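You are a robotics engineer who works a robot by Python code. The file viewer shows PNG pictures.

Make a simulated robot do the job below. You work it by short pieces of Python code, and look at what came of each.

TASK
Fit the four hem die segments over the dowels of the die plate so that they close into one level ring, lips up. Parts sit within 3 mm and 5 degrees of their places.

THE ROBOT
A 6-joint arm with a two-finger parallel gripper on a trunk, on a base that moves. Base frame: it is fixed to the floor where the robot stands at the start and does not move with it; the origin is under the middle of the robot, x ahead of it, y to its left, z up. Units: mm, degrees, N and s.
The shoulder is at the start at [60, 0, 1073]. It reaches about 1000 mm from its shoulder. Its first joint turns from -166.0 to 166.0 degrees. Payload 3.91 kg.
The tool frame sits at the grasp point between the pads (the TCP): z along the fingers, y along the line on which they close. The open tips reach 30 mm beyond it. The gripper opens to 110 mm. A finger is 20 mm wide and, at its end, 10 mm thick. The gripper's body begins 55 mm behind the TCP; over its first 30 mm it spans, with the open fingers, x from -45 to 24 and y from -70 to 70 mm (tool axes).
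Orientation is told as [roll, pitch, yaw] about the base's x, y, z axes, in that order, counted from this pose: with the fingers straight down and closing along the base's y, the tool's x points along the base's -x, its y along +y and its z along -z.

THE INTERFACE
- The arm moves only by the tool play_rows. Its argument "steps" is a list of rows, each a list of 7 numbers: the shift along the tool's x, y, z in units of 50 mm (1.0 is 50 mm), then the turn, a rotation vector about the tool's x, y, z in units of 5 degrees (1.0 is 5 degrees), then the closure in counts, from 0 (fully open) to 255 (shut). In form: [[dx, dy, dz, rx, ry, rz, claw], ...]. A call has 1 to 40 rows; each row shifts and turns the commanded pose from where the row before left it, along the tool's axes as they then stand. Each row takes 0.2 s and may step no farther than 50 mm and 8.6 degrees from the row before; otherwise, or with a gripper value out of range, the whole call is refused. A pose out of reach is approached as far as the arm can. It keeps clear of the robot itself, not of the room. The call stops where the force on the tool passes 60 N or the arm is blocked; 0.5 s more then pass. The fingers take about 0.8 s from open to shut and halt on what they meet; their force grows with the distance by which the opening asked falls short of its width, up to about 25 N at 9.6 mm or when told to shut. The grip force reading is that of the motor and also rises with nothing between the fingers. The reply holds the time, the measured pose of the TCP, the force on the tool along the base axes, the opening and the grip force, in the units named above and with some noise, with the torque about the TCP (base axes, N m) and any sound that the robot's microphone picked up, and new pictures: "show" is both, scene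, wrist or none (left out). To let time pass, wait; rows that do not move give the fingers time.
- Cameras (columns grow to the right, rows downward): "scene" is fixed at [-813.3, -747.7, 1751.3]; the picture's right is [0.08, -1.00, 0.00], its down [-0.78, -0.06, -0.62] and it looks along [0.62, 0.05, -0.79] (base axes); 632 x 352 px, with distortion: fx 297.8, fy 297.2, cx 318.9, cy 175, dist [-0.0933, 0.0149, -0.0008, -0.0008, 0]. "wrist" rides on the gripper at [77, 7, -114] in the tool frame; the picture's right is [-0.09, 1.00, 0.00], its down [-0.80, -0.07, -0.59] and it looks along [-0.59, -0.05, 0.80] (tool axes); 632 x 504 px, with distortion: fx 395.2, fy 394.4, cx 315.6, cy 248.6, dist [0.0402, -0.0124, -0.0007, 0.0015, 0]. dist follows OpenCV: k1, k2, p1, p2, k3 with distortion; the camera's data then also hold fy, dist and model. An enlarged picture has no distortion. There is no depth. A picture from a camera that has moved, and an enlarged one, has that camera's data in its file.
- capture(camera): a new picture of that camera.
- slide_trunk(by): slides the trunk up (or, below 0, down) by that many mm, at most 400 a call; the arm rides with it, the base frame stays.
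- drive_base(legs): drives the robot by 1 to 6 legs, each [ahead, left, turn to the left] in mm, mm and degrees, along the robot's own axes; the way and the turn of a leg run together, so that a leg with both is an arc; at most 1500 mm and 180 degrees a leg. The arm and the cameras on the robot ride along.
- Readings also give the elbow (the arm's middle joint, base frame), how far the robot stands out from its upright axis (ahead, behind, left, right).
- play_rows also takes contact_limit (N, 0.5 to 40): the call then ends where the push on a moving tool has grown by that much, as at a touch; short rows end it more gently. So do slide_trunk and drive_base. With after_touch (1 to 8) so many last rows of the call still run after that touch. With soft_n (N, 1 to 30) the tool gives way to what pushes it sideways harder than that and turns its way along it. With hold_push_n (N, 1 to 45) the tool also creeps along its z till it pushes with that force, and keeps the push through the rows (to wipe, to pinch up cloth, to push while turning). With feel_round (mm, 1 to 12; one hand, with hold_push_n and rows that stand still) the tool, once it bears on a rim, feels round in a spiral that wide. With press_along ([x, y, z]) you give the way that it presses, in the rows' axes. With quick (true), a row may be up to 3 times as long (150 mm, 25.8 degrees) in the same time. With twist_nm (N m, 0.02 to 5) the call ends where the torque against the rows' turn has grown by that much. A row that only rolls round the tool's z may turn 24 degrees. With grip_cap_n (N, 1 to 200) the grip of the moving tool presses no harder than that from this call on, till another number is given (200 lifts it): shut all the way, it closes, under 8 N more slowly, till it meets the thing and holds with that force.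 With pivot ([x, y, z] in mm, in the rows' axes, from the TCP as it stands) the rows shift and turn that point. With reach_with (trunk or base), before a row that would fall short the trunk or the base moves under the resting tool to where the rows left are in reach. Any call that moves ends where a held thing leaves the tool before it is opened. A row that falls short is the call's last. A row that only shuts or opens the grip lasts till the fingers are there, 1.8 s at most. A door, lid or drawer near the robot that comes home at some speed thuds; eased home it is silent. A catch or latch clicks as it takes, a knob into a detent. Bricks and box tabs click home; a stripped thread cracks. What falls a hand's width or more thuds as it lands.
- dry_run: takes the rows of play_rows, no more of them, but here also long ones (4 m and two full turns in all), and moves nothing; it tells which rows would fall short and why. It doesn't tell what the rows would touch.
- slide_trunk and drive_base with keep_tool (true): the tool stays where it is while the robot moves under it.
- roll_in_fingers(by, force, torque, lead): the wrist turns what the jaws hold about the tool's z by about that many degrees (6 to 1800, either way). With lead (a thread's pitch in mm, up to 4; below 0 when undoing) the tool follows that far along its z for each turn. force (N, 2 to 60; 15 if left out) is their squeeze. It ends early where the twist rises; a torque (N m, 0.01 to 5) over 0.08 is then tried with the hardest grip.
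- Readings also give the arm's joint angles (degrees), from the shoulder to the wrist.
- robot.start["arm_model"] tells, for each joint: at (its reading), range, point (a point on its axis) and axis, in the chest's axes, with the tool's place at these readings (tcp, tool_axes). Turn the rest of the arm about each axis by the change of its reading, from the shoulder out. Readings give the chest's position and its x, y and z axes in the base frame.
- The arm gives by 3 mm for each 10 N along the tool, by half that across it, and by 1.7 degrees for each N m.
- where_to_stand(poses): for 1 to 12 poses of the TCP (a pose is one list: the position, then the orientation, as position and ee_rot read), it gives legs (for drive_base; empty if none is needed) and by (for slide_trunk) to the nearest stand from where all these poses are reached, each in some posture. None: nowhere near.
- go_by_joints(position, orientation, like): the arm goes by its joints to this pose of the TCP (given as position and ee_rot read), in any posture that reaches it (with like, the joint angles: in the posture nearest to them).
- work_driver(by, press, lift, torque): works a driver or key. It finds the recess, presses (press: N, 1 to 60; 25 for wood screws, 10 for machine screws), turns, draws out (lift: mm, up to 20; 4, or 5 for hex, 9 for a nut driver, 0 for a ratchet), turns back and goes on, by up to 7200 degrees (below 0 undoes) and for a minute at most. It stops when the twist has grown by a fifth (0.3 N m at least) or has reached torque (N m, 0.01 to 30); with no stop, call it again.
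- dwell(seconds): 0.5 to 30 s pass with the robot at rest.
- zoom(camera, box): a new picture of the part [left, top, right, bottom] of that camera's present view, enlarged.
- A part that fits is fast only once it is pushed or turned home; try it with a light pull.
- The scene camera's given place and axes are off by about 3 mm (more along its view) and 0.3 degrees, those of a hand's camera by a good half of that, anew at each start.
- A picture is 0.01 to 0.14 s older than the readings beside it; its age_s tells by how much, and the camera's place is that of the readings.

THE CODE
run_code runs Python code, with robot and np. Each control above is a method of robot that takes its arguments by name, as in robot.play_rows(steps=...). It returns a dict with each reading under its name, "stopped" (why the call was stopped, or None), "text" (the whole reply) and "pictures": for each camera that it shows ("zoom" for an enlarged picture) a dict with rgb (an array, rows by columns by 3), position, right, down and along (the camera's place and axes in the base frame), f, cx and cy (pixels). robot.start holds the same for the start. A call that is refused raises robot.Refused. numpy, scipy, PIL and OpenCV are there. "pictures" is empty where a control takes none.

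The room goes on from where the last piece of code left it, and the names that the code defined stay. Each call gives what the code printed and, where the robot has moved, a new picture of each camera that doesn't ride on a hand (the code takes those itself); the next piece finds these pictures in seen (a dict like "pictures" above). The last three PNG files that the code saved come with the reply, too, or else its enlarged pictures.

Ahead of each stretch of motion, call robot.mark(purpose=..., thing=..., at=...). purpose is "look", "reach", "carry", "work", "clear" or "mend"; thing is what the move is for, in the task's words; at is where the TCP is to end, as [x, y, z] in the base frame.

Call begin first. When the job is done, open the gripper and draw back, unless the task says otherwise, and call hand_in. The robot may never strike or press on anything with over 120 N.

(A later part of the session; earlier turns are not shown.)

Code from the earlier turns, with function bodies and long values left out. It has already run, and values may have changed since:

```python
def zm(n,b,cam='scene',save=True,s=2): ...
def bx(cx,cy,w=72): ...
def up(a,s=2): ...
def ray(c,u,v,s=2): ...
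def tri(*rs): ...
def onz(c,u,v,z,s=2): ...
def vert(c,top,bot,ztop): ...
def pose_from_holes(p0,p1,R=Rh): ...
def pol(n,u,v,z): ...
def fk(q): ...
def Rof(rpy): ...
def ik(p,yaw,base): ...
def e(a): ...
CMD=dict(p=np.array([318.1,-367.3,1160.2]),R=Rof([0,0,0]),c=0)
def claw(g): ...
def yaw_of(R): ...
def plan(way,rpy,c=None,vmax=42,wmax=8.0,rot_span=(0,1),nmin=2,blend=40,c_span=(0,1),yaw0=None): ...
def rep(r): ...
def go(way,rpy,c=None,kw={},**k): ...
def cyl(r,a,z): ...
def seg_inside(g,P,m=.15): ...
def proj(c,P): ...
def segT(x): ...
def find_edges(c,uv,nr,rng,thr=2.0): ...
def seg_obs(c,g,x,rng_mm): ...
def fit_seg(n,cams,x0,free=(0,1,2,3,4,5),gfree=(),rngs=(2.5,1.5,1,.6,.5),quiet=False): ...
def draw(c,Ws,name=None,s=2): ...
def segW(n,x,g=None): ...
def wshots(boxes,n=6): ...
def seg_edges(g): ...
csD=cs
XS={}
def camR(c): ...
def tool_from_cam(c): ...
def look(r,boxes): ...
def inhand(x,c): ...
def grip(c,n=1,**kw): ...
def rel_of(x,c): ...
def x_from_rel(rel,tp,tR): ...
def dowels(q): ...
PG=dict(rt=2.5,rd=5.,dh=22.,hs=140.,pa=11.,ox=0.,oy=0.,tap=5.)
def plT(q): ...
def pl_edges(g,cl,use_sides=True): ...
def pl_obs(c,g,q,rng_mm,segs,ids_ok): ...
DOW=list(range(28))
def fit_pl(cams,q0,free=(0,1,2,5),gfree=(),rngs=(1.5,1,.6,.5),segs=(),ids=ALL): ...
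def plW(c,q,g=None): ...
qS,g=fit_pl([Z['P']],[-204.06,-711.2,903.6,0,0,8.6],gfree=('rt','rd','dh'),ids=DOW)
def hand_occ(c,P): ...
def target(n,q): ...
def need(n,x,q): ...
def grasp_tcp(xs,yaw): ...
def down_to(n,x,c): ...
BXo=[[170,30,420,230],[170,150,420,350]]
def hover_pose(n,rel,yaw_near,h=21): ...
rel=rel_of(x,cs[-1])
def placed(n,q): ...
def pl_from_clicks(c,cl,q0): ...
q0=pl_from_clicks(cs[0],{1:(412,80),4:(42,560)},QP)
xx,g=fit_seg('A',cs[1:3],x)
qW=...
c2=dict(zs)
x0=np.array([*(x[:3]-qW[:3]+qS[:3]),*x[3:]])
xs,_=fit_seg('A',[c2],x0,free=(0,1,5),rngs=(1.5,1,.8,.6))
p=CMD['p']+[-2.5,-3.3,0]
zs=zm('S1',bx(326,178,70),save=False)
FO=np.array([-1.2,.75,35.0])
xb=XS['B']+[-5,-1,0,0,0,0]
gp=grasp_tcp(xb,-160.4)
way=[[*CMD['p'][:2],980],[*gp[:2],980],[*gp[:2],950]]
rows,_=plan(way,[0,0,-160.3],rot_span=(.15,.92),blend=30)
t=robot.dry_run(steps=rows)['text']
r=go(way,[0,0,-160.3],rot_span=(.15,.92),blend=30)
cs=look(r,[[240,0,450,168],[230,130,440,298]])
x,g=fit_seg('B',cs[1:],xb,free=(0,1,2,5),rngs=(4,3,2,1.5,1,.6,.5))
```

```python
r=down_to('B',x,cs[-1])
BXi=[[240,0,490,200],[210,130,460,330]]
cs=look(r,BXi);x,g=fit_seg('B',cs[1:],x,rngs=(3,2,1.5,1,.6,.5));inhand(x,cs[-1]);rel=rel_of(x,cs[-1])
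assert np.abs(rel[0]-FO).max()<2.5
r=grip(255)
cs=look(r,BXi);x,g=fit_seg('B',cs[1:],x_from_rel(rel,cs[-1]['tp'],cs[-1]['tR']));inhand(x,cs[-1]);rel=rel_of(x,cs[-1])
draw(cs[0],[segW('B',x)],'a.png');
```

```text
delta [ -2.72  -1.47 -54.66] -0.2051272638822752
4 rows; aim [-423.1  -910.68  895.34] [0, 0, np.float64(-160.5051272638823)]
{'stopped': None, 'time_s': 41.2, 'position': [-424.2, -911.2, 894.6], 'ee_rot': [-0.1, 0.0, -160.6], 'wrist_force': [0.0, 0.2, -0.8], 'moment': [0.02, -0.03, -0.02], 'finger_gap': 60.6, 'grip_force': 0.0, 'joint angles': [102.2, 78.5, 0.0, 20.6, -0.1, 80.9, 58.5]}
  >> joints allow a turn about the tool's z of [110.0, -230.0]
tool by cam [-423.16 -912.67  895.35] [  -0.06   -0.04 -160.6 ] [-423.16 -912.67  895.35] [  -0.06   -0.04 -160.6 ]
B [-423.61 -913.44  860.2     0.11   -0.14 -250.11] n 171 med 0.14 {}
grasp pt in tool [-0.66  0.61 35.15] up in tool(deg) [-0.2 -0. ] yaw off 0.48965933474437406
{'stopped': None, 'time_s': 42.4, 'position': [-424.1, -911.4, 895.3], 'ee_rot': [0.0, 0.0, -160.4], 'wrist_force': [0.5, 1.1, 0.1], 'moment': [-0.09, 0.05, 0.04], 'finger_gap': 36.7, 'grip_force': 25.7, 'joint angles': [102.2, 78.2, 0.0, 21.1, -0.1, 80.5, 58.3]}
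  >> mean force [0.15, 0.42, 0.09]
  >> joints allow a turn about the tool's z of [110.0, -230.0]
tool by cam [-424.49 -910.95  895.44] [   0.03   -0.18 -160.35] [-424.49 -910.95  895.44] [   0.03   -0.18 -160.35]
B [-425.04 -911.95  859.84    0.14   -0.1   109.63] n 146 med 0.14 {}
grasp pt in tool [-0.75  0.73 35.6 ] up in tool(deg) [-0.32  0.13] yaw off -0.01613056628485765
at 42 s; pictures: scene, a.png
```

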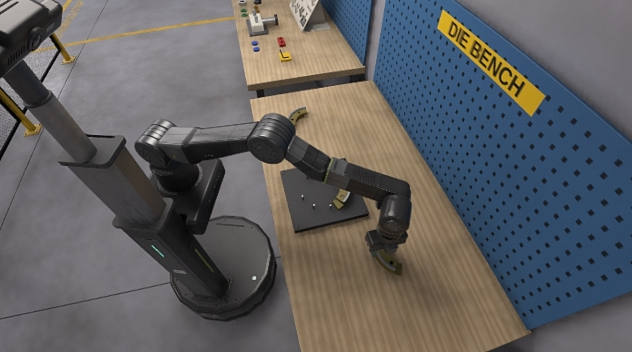

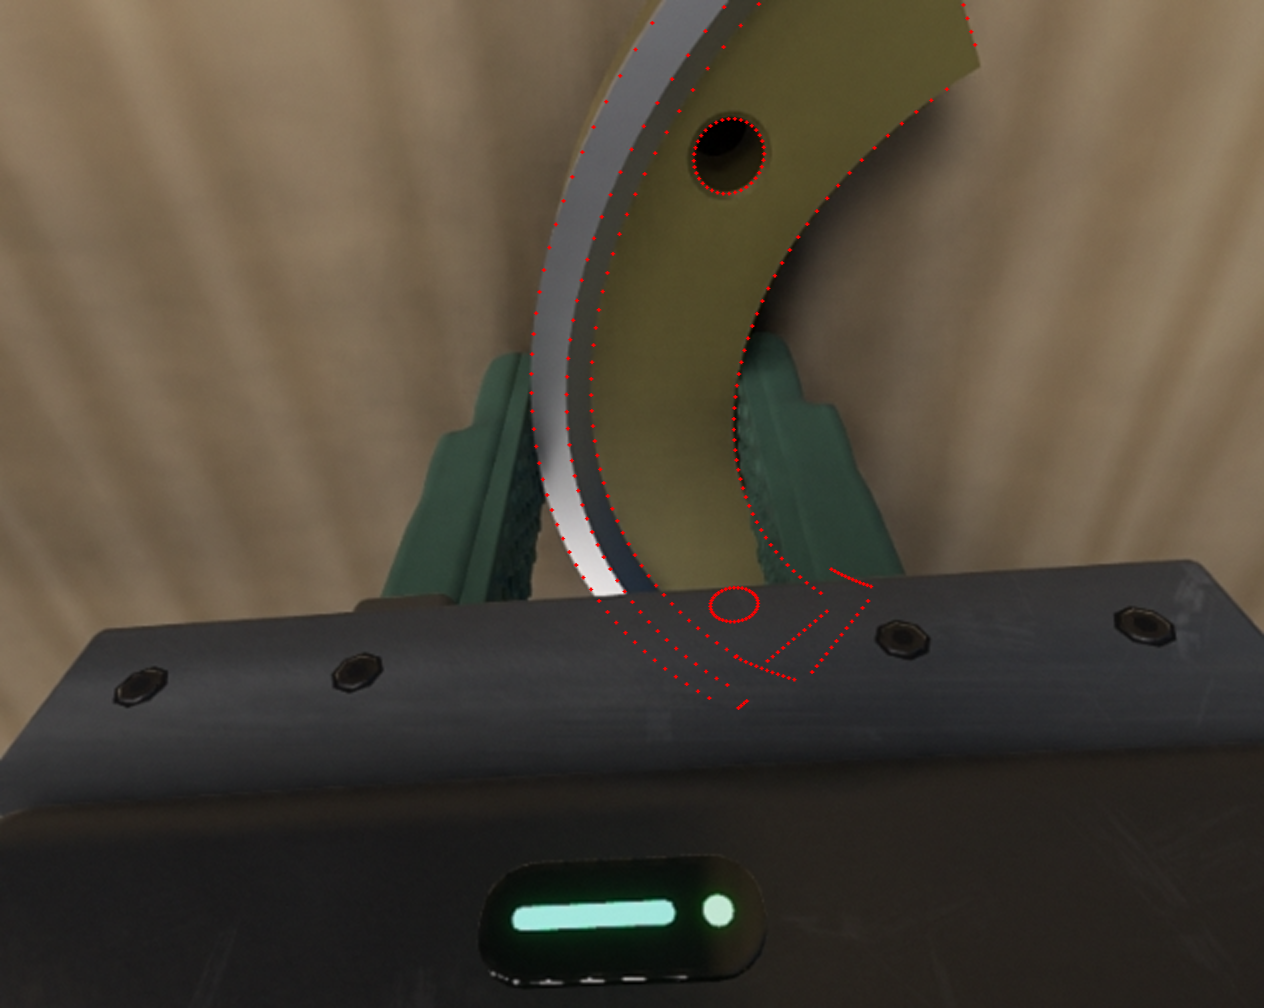

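```python
def go(way,rpy,c=None,kw={},rest=0,**k):
    rows,end=plan(way,rpy,c,**k);rows+=[[0,0,0,0,0,0,end['c']]]*rest;assert len(rows)<=40,len(rows)
    r=robot.play_rows(steps=rows,**kw);CMD.update(end);print(len(rows),'rows; aim',end['p'],rpy);rep(r);return r
QP=np.array([-211.2,-713.6,901.7,0,0,8.72])
hp,hy=hover_pose('B',rel,-184,h=40);print(hp,hy);assert hp[2]>952
robot.mark(purpose='carry',thing='long hem die segment',at=[*map(float,hp-[0,0,40])])
hp=hp+[.6,.5,0]
r=go([[*CMD['p'][:2],985],[*hp[:2],985],hp],[0,0,hy],rot_span=(.15,.92),blend=35,vmax=35,rest=1)
cs=look(r,BXi)
x,g=fit_seg('B',cs[1:3],x_from_rel(rel,cs[-1]['tp'],cs[-1]['tR']));inhand(x,cs[-1]);rel=rel_of(x,cs[-1])
draw(cs[0],[segW('B',x),plW(cs[0],QP)],'a.png');
zs=zm('S1',bx(315,180,100))
```

```text
[-204.43 -633.15  955.4 ] -184.26395010212156
17 rows; aim [-203.83 -632.65  955.4 ] [0, 0, np.float64(-184.26395010212156)]
{'stopped': None, 'time_s': 46.5, 'position': [-204.1, -633.1, 955.2], 'ee_rot': [-0.2, -0.4, 175.9], 'wrist_force': [-0.5, 0.0, -11.0], 'moment': [0.11, -0.03, -0.02], 'finger_gap': 36.7, 'grip_force': 25.2, 'joint angles': [82.2, 37.1, 0.0, 96.5, -0.4, 46.5, 102.3]}
  >> joints allow a turn about the tool's z of [70.0, -270.0]
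tool by cam [-204.19 -632.67  955.92] [ -0.27  -0.36 175.86] [-204.19 -632.67  955.92] [ -0.27  -0.36 175.86]
B [-205.24 -633.02  920.14    0.69    0.12   85.79] n 146 med 0.13 {}
grasp pt in tool [-0.79  0.6  35.78] up in tool(deg) [-0.19  0.4 ] yaw off -0.07918573990674815
at 47 s; pictures: scene, a.png, S1.png
```

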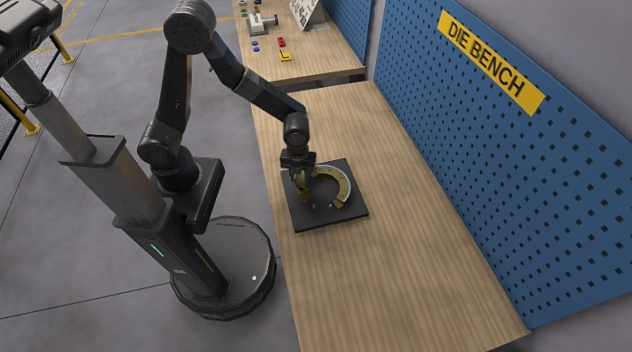

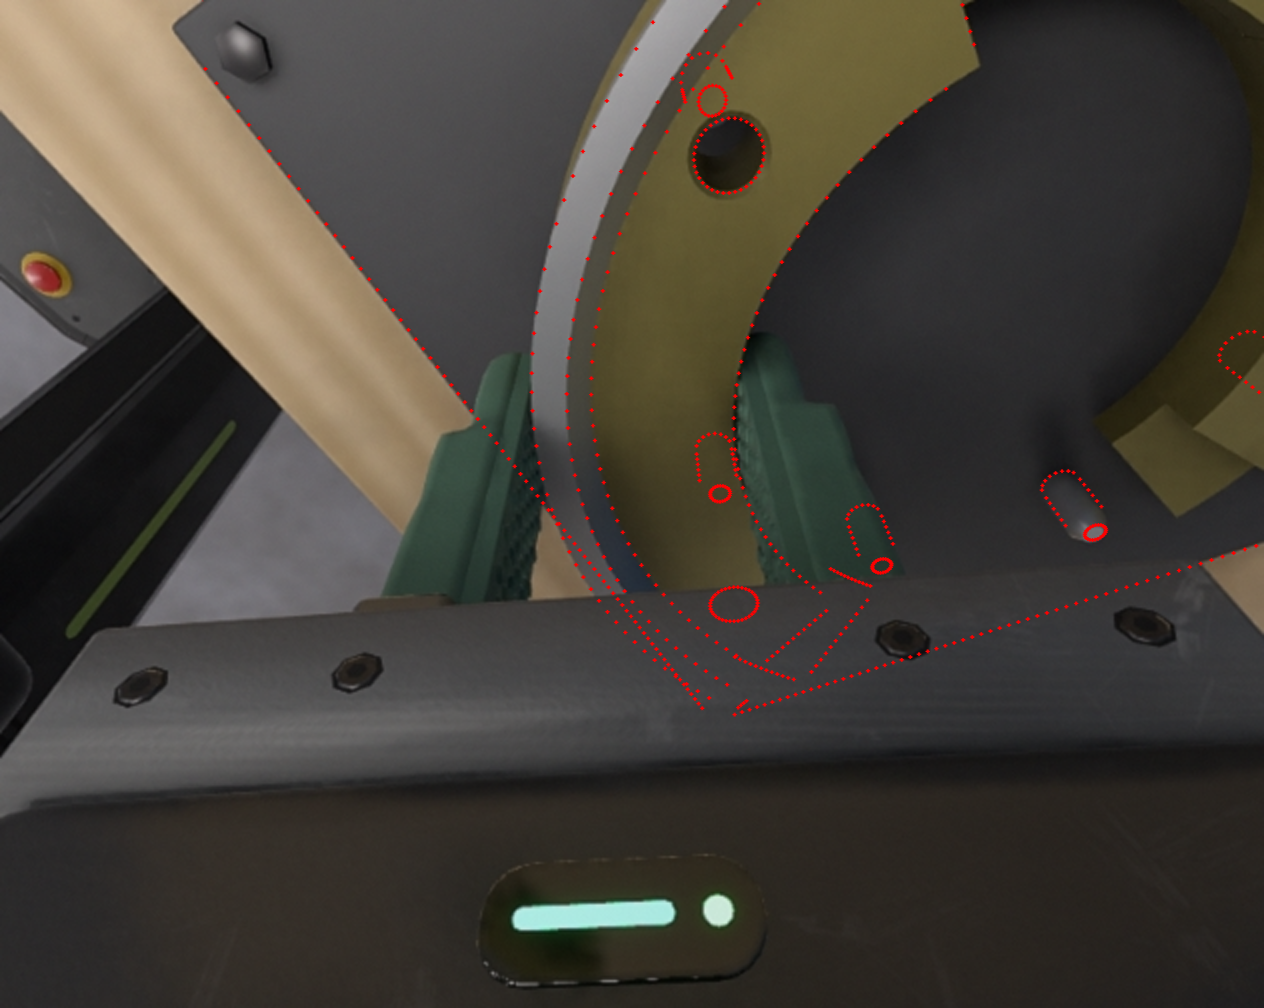

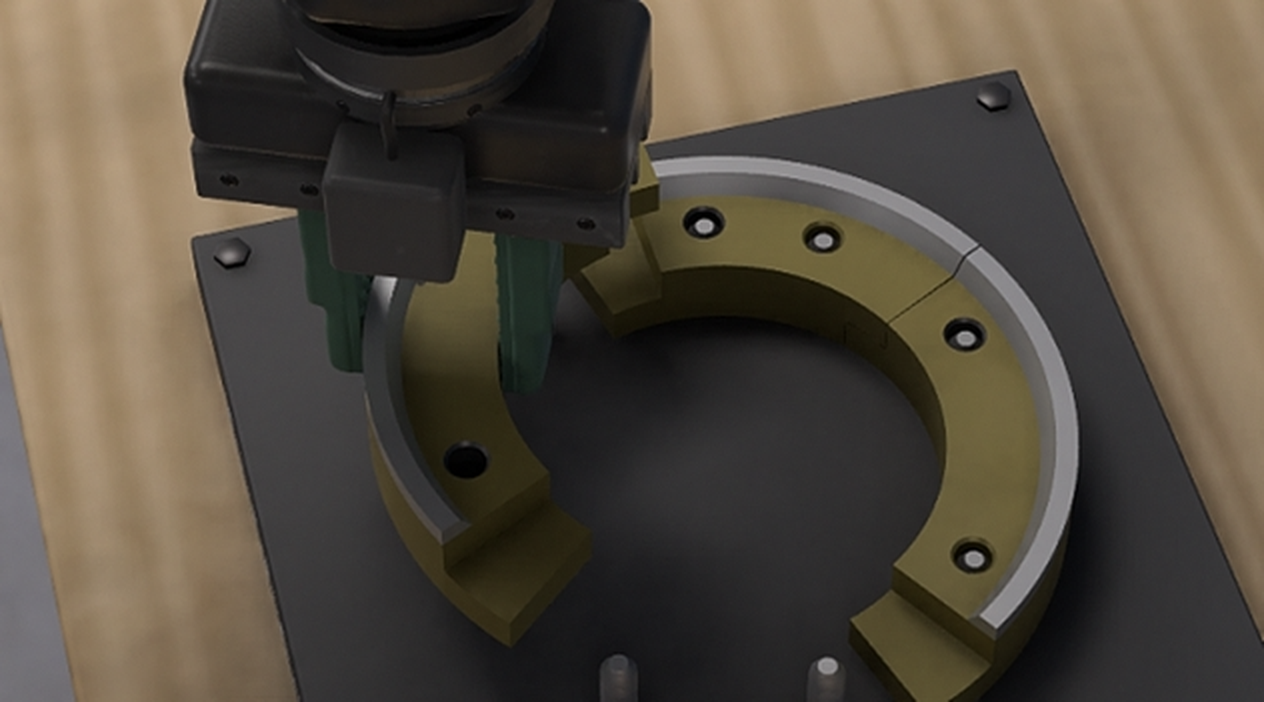

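```python
cw=look(r,[[492,170,632,282],[70,0,250,144],[130,100,280,220],[480,40,632,161]])
segs=[('B',x),('D',placed('D',QP)),('A',placed('A',QP))]
PG['hs']=129.7
qW,g=fit_pl(cw[1:],QP,segs=segs,ids=[4,14,24,30,31,32,33],rngs=(2,1.5,1,.6,.5));d,da=need('B',x,qW)
qW2,g=fit_pl(cw[1:],QP,free=(0,1),segs=segs,ids=[4,14,24],rngs=(2,1.5,1,.6,.5));need('B',x,qW2)
xd,_=fit_seg('D',[cw[1]],placed('D',qW),free=(0,1,2,5),rngs=(1.5,1,.6));need('D',xd,qW)
zs=zm('S1',bx(305,186,66),save=False)
c2=dict(zs);c2.update(tp=cs[0]['tp']-qW[:3]+qS[:3],tR=cs[0]['tR'],gap=37.5)
x0=np.array([*(x[:3]-qW[:3]+qS[:3]),*x[3:]])
xs,_=fit_seg('B',[c2],x0,free=(0,1,5),rngs=(1.5,1,.8,.6));d2,da2=need('B',xs,qS)
draw(zs,[segW('B',xs)],'a.png');draw(cw[1],[plW(cw[1],qW),segW('D',placed('D',qW))],'b.png');
```

```text
tool by cam [-204.19 -632.67  955.92] [ -0.27  -0.36 175.86] [-204.19 -632.67  955.92] [ -0.27  -0.36 175.86]
plate [-211.9  -713.42  901.71    0.      0.      8.67] n 75 med 0.28 {}
need [ -0.62  -0.63 -40.33] -0.12 tilt [-0.69 -0.12]
plate [-211.95 -713.36  901.7     0.      0.      8.72] n 35 med 0.43 {}
need [ -0.74  -0.56 -40.34] -0.07 tilt [-0.69 -0.12]
D [-206.47 -792.52  880.2     0.      0.    273.78] n 60 med 0.05 {}
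need [-0.31 -0.74 -0.39] -0.11 tilt [0. 0.]
B [-197.37 -631.05  921.78    0.69    0.12   85.42] n 133 med 0.12 {}
need [ -0.59  -0.24 -40.33] 0.25 tilt [-0.69 -0.12]
at 47 s; pictures: a.png, b.png
```

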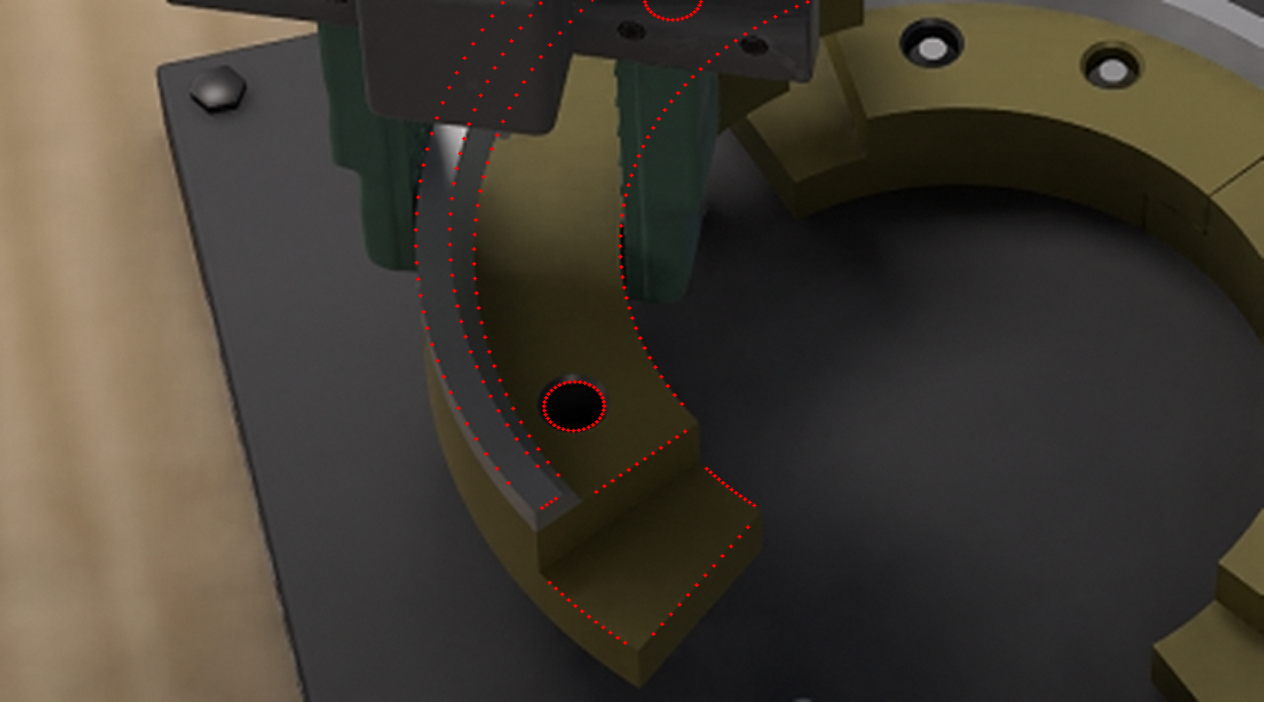

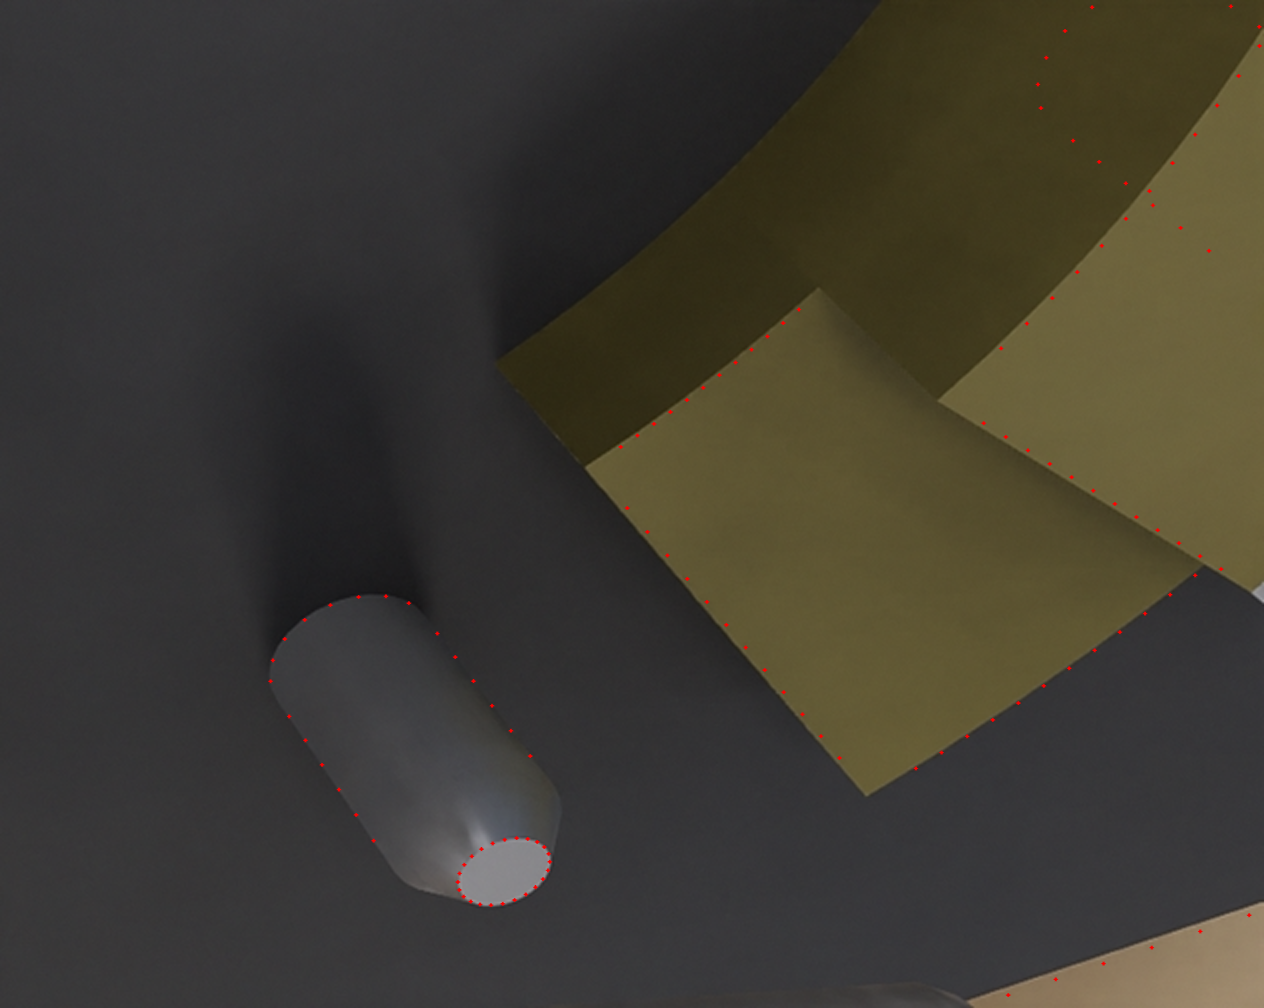

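```python
p=CMD['p']+[-.6,-.15,-40.3]
r=go([p+[0,0,29],p+[0,0,-3.3]],[.55,0,CMD['yaw']],vmax=5,blend=4,rot_span=(0,.3),kw=dict(contact_limit=13))
cs=look(r,BXi)
x,g=fit_seg('B',cs[1:3],x_from_rel(rel,cs[-1]['tp'],cs[-1]['tR']));inhand(x,cs[-1])
draw(cs[0],[segW('B',x)],'a.png');
zs=zm('S1',bx(318,188,90),save=False);draw(zs,[segW('B',placed('B',qS))],'b.png');
```

```text
12 rows; aim [-204.43 -632.8   911.8 ] [0.55, 0, np.float64(-184.26395010212156)]
{'stopped': None, 'time_s': 49.1, 'position': [-205.1, -633.4, 915.3], 'ee_rot': [0.6, -0.2, 176.1], 'wrist_force': [2.7, -0.6, -2.3], 'moment': [0.16, 0.03, -0.04], 'finger_gap': 36.7, 'grip_force': 24.7, 'joint angles': [82.4, 41.6, 0.0, 98.1, -0.3, 39.7, 101.8]}
  >> joints allow a turn about the tool's z of [70.0, -270.0]
tool by cam [-205.16 -634.33  915.2 ] [  0.58  -0.12 176.03] [-205.16 -634.33  915.2 ] [  0.58  -0.12 176.03]
B [-206.   -635.17  879.42   -0.03   -0.22   85.92] n 146 med 0.11 {}
grasp pt in tool [-0.71  0.54 35.78] up in tool(deg) [-0.34  0.56] yaw off -0.10803254882564772
at 49 s; pictures: scene, a.png, b.png
```

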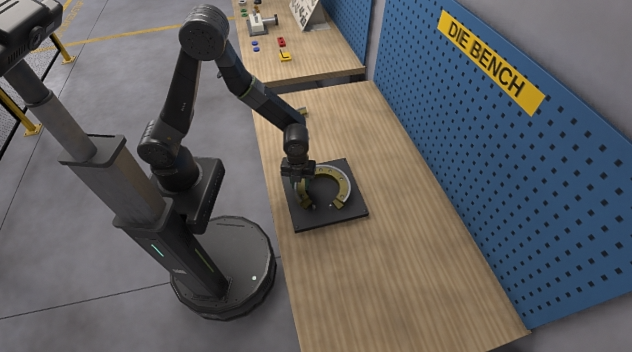

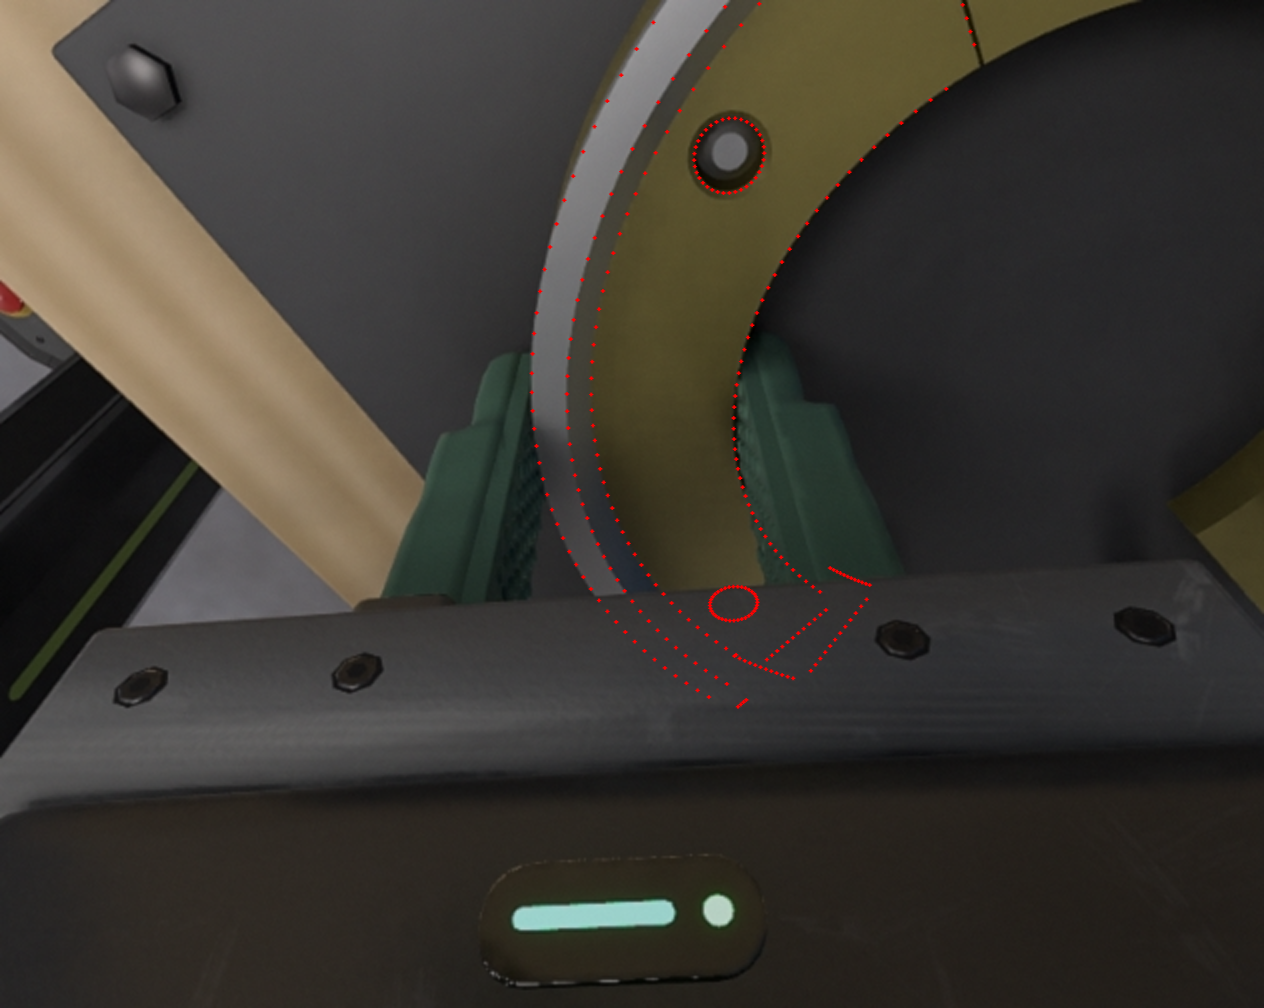

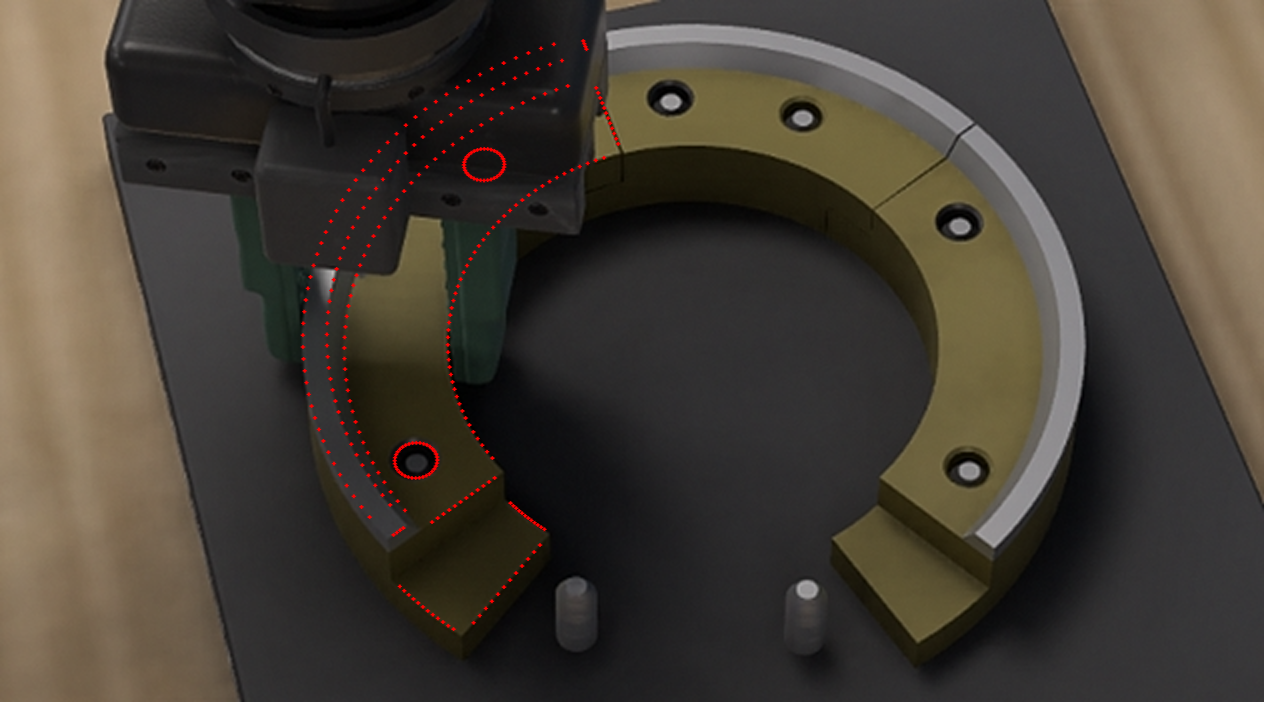

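```python
xc,_=fit_seg('C',[csD[0]],XS['C']+[-4.5,-3,-3,0,0,0],free=(0,1,5),rngs=(3,2,1.5,1))
xc[2]=860
robot.mark(purpose='clear',thing='long hem die segment',at=[-204,-633,965])
r=grip(claw(60))
gp=grasp_tcp(xc,-205.3)
way=[[*CMD['p'][:2],982],[*gp[:2],982],[*gp[:2],950]]
rows,_=plan(way,[0,0,-205.3],rot_span=(.15,.92),blend=30);t=robot.dry_run(steps=rows+[[0,0,.55,0,0,0,116]]*2)['text'];print(t);assert 'every row' in t
robot.mark(purpose='reach',thing='hem die segment with two overhangs',at=[*map(float,gp)])
r=go(way,[0,0,-205.3],rot_span=(.15,.92),blend=30)
cs=look(r,[[240,0,450,168],[230,130,440,298]])
x,g=fit_seg('C',cs[1:],xc,free=(0,1,2,5),rngs=(4,3,2,1.5,1,.6,.5));inhand(x,cs[-1])
draw(cs[0],[segW('C',x)],'a.png');
```

```text
C [ 180.14 -561.79  859.91    0.      0.     64.72] n 144 med 0.14 {}
{'stopped': None, 'time_s': 50.8, 'position': [-206.4, -632.9, 916.6], 'ee_rot': [0.5, -0.2, 176.1], 'wrist_force': [-0.7, 0.4, 0.7], 'moment': [0.02, 0.01, 0.04], 'finger_gap': 60.1, 'grip_force': 0.0, 'joint angles': [82.4, 41.6, 0.0, 97.9, -0.3, 39.9, 101.8]}
  >> mean force [0.94, 0.05, -3.24]
  >> joints allow a turn about the tool's z of [70.0, -270.0]
every row is in reach
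15 rows; aim [ 181.55 -561.63  950.  ] [0, 0, -205.3]
{'stopped': None, 'time_s': 54.7, 'position': [180.8, -562.8, 949.4], 'ee_rot': [-0.1, -0.1, 155.0], 'wrist_force': [0.0, -0.2, 0.7], 'moment': [-0.02, 0.04, 0.02], 'finger_gap': 60.1, 'grip_force': 0.0, 'joint angles': [38.1, 45.7, 0.0, 80.6, 0.0, 53.7, 167.0]}
  >> joints allow a turn about the tool's z of [0.0, -340.0]
tool by cam [ 179.8  -561.58  949.57] [ -0.04  -0.05 154.84] [ 179.8  -561.58  949.57] [ -0.04  -0.05 154.84]
C [ 177.96 -560.05  859.42    0.      0.     64.62] n 254 med 0.17 {}
grasp pt in tool [-2.24 -0.54 90.16] up in tool(deg) [-0.05 -0.04] yaw off -0.21444871866201254
at 55 s; pictures: scene, a.png
```

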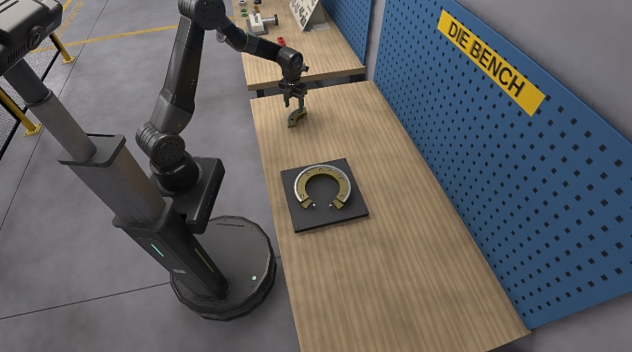

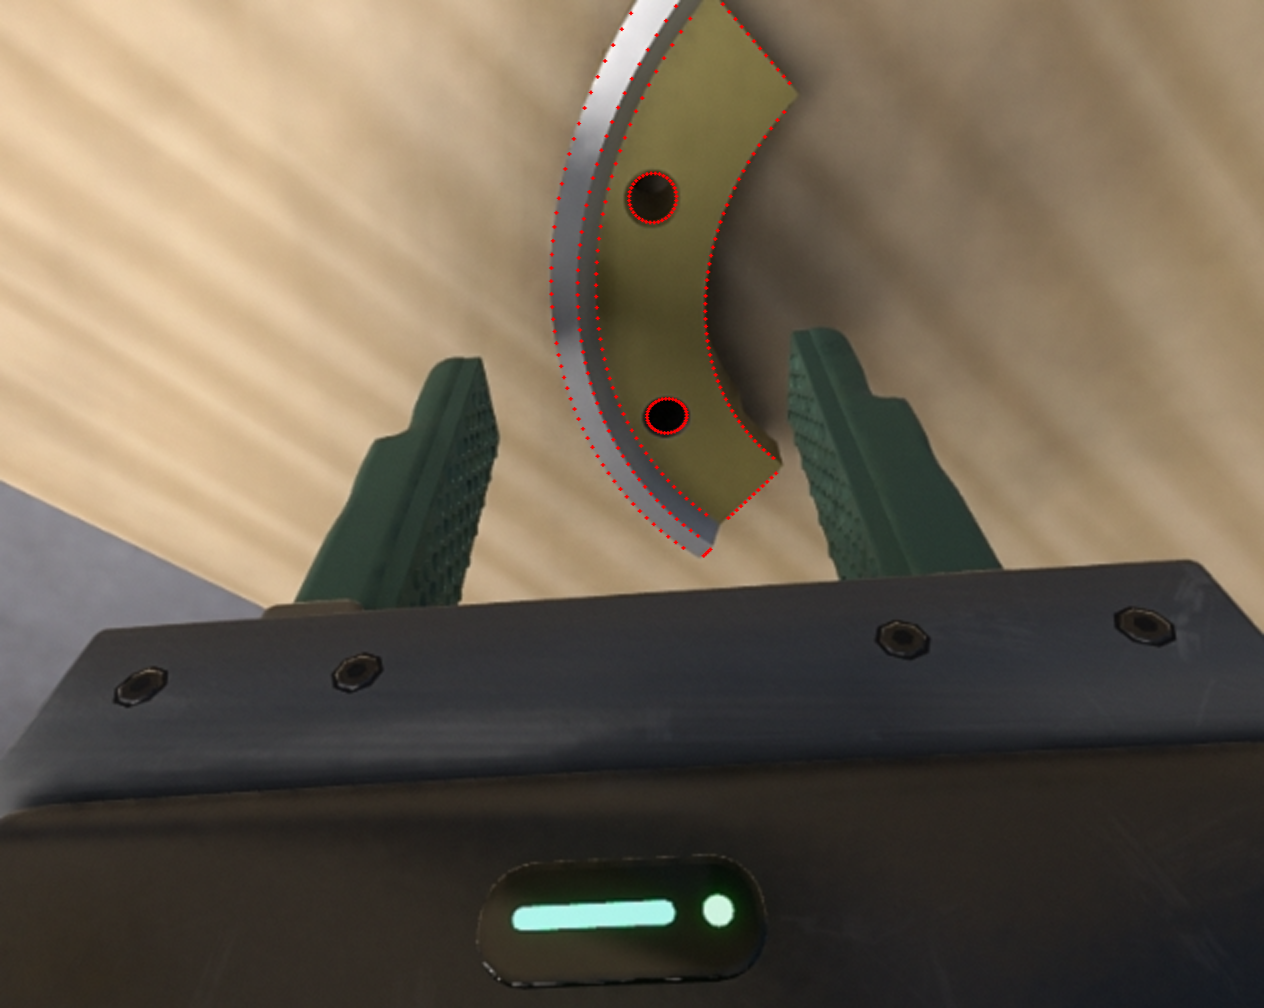

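```python
r=down_to('C',x,cs[-1])
BXi=[[220,20,470,220],[210,130,460,330]]
cs=look(r,BXi);x,g=fit_seg('C',cs[1:],x,rngs=(3,2,1.5,1,.6,.5));inhand(x,cs[-1]);rel=rel_of(x,cs[-1])
assert np.abs(rel[0]-FO).max()<2.5
r=grip(255)
cs=look(r,BXi);x,g=fit_seg('C',cs[1:],x_from_rel(rel,cs[-1]['tp'],cs[-1]['tR']));inhand(x,cs[-1]);rel=rel_of(x,cs[-1])
draw(cs[0],[segW('C',x)],'a.png');zs=zm('S1',bx(323,188,100))
```

```text
delta [ -0.43   1.7  -55.16] -0.21444871866201254
4 rows; aim [ 181.11 -559.93  894.84] [0, 0, np.float64(-205.51444871866204)]
{'stopped': None, 'time_s': 55.9, 'position': [177.5, -559.2, 894.1], 'ee_rot': [-0.2, -0.3, 154.5], 'wrist_force': [0.3, 0.8, -0.6], 'moment': [-0.02, -0.01, -0.03], 'finger_gap': 60.1, 'grip_force': 0.1, 'joint angles': [38.1, 50.9, 0.0, 82.4, 0.0, 47.0, 167.6]}
  >> joints allow a turn about the tool's z of [0.0, -340.0]
tool by cam [ 177.62 -559.17  893.99] [ -0.19  -0.27 154.28] [ 177.62 -559.17  893.99] [ -0.19  -0.27 154.28]
C [ 178.63 -560.51  859.6     0.     -0.24   64.68] n 203 med 0.12 {}
grasp pt in tool [ 1.65  0.88 34.38] up in tool(deg) [-0.48 -0.08] yaw off 0.3956417454257348
Traceback (most recent call last):
  File "code31", line 5, in <module>
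    assert np.abs(rel[0]-FO).max()<2.5
           ^^^^^^^^^^^^^^^^^^^^^^^^^^^
AssertionError
at 56 s; pictures: scene, 148_zoom.png, 149_zoom.png
```

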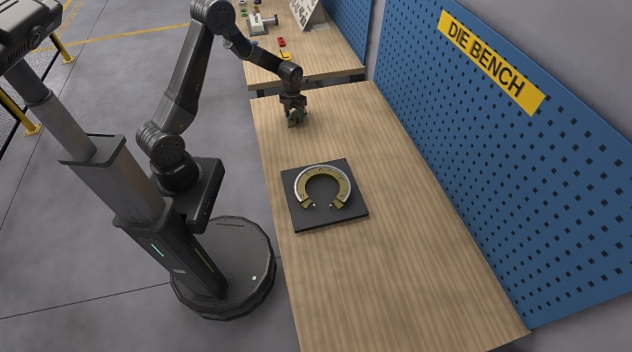

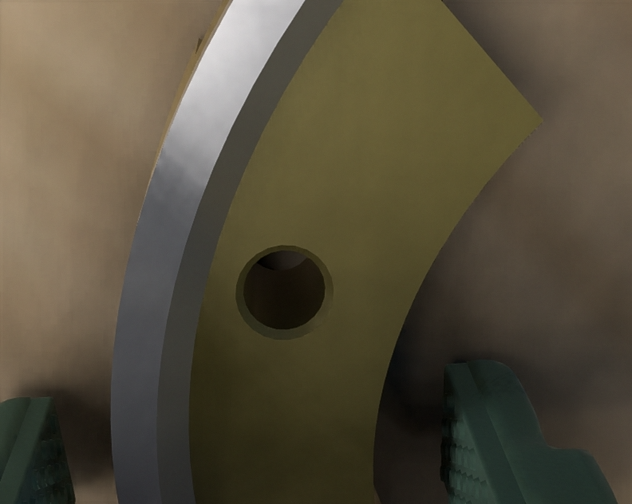

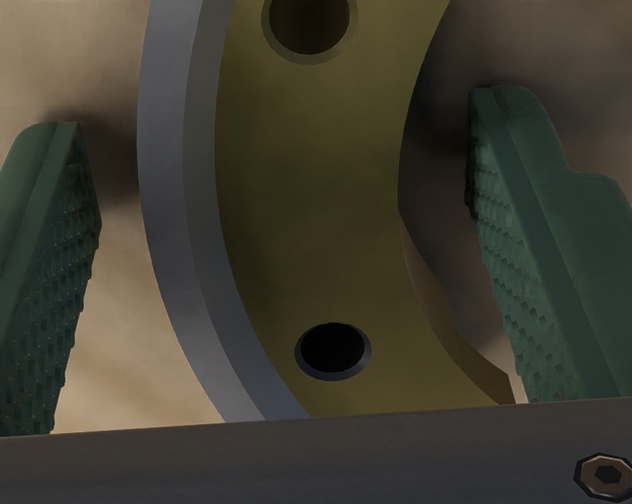

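```python
r=robot.play_rows(steps=[[1.6/50,0,0,0,0,0,170],[0,0,0,0,0,0,255]]);CMD['p']=CMD['p']+CMD['R']@[1.6,0,0];CMD['c']=255;rep(r)
cs=look(r,BXi);x,g=fit_seg('C',cs[1:],x_from_rel((np.array([-.5,.73,35.2]),rel[1]),cs[-1]['tp'],cs[-1]['tR']),rngs=(3,2,1.5,1,.6,.5));inhand(x,cs[-1]);rel=rel_of(x,cs[-1])
draw(cs[0],[segW('C',x)],'a.png');zs=zm('S1',bx(323,188,100))
```

```text
{'stopped': None, 'time_s': 56.8, 'position': [180.1, -560.4, 892.8], 'ee_rot': [-0.1, -0.2, 154.5], 'wrist_force': [-0.1, -1.4, 0.4], 'moment': [0.22, -0.01, 0.02], 'finger_gap': 36.7, 'grip_force': 25.9, 'joint angles': [38.0, 51.1, 0.0, 82.0, -0.1, 47.1, 167.7]}
  >> joints allow a turn about the tool's z of [0.0, -340.0]
tool by cam [ 179.94 -559.83  893.58] [ -0.12  -0.27 154.3 ] [ 179.94 -559.83  893.58] [ -0.12  -0.27 154.3 ]
C [ 178.78 -560.08  859.39    0.01   -0.2    64.65] n 169 med 0.1 {}
grasp pt in tool [-0.77  0.8  34.19] up in tool(deg) [-0.45 -0.02] yaw off 0.34841875079283113
at 57 s; pictures: scene, a.png, S1.png
```

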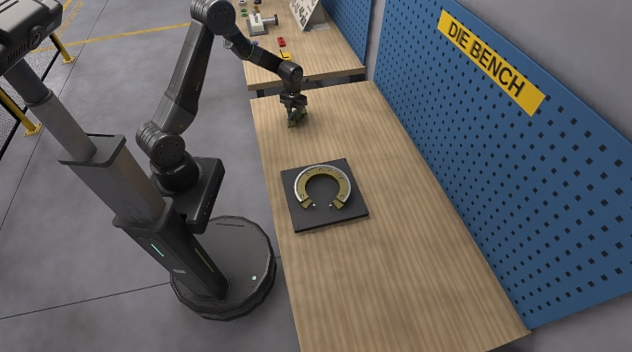

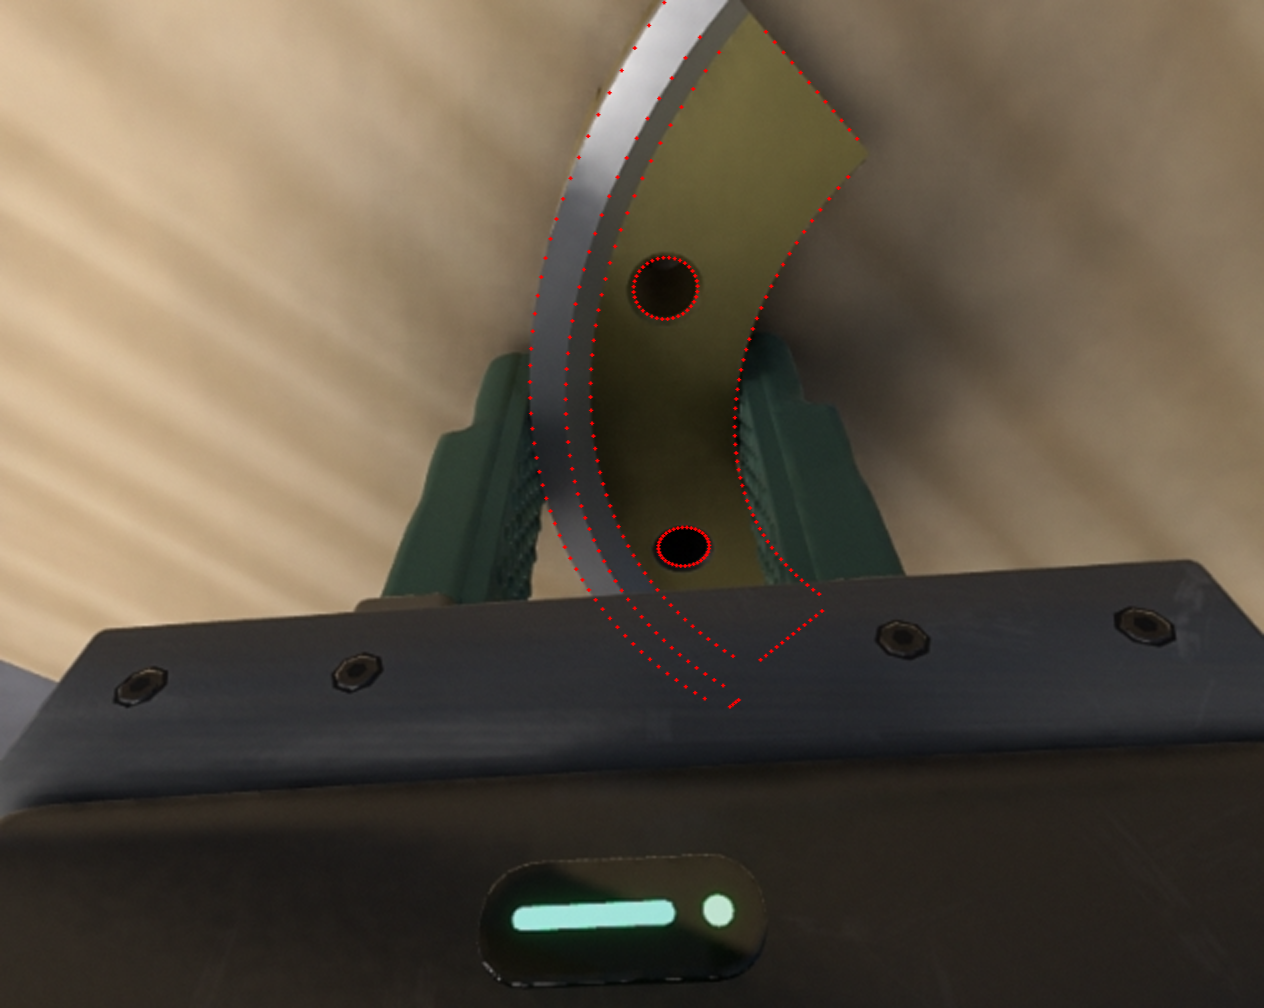

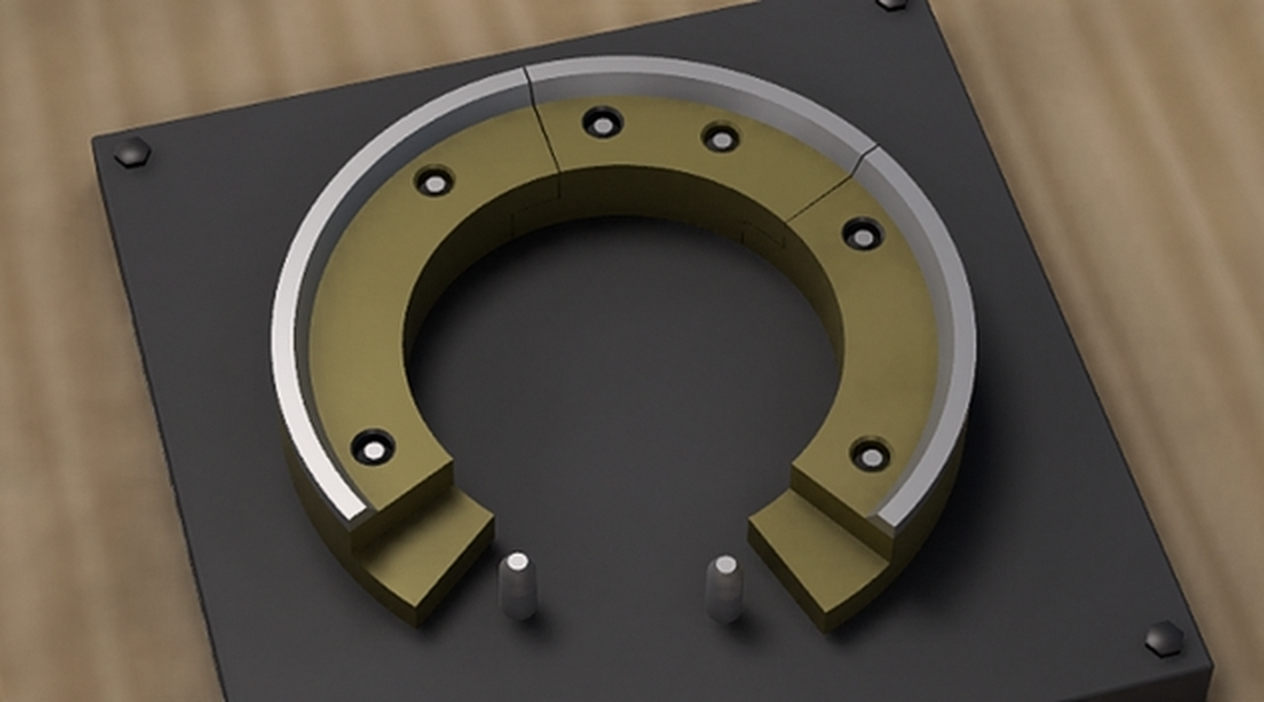

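```python
QP=np.array([-209.3,-713.8,901.5,0,0,8.72])
hp,hy=hover_pose('C',rel,-86,h=32);print(hp,hy);assert hp[2]>943
robot.mark(purpose='carry',thing='hem die segment with two overhangs',at=[*map(float,hp-[0,0,32])])
hp=hp+[1.2,.8,0]
r=go([[*CMD['p'][:2],985],[*hp[:2],985],hp],[0,0,hy],rot_span=(.1,.9),blend=35,vmax=36,rest=2)
cs=look(r,BXi)
x,g=fit_seg('C',cs[1:3],x_from_rel(rel,cs[-1]['tp'],cs[-1]['tR']));inhand(x,cs[-1]);rel=rel_of(x,cs[-1])
draw(cs[0],[segW('C',x),plW(cs[0],QP)],'a.png');
zs=zm('S1',bx(323,198,90))
```

```text
[-289.97 -718.27  945.79] -86.62911590873045
24 rows; aim [-288.77 -717.47  945.79] [0, 0, np.float64(-86.62911590873045)]
{'stopped': None, 'time_s': 62.5, 'position': [-291.4, -718.5, 946.0], 'ee_rot': [-0.3, 0.0, -86.7], 'wrist_force': [-0.1, 0.7, -8.1], 'moment': [0.03, 0.07, -0.01], 'finger_gap': 36.7, 'grip_force': 25.3, 'joint angles': [92.6, 46.3, 0.0, 80.0, -0.4, 53.5, -5.7]}
  >> mean force [0.06, 0.17, -7.97]
  >> joints allow a turn about the tool's z of [170.0, -160.0]
tool by cam [-290.19 -718.12  947.46] [ -0.27  -0.17 -86.63] [-290.19 -718.12  947.46] [ -0.27  -0.17 -86.63]
C [-289.45 -718.98  913.22    0.24    0.17 -176.37] n 164 med 0.13 {}
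grasp pt in tool [-0.8   0.85 34.23] up in tool(deg) [-0.42 -0.12] yaw off 0.259442453577293
at 62 s; pictures: scene, a.png, S1.png
```

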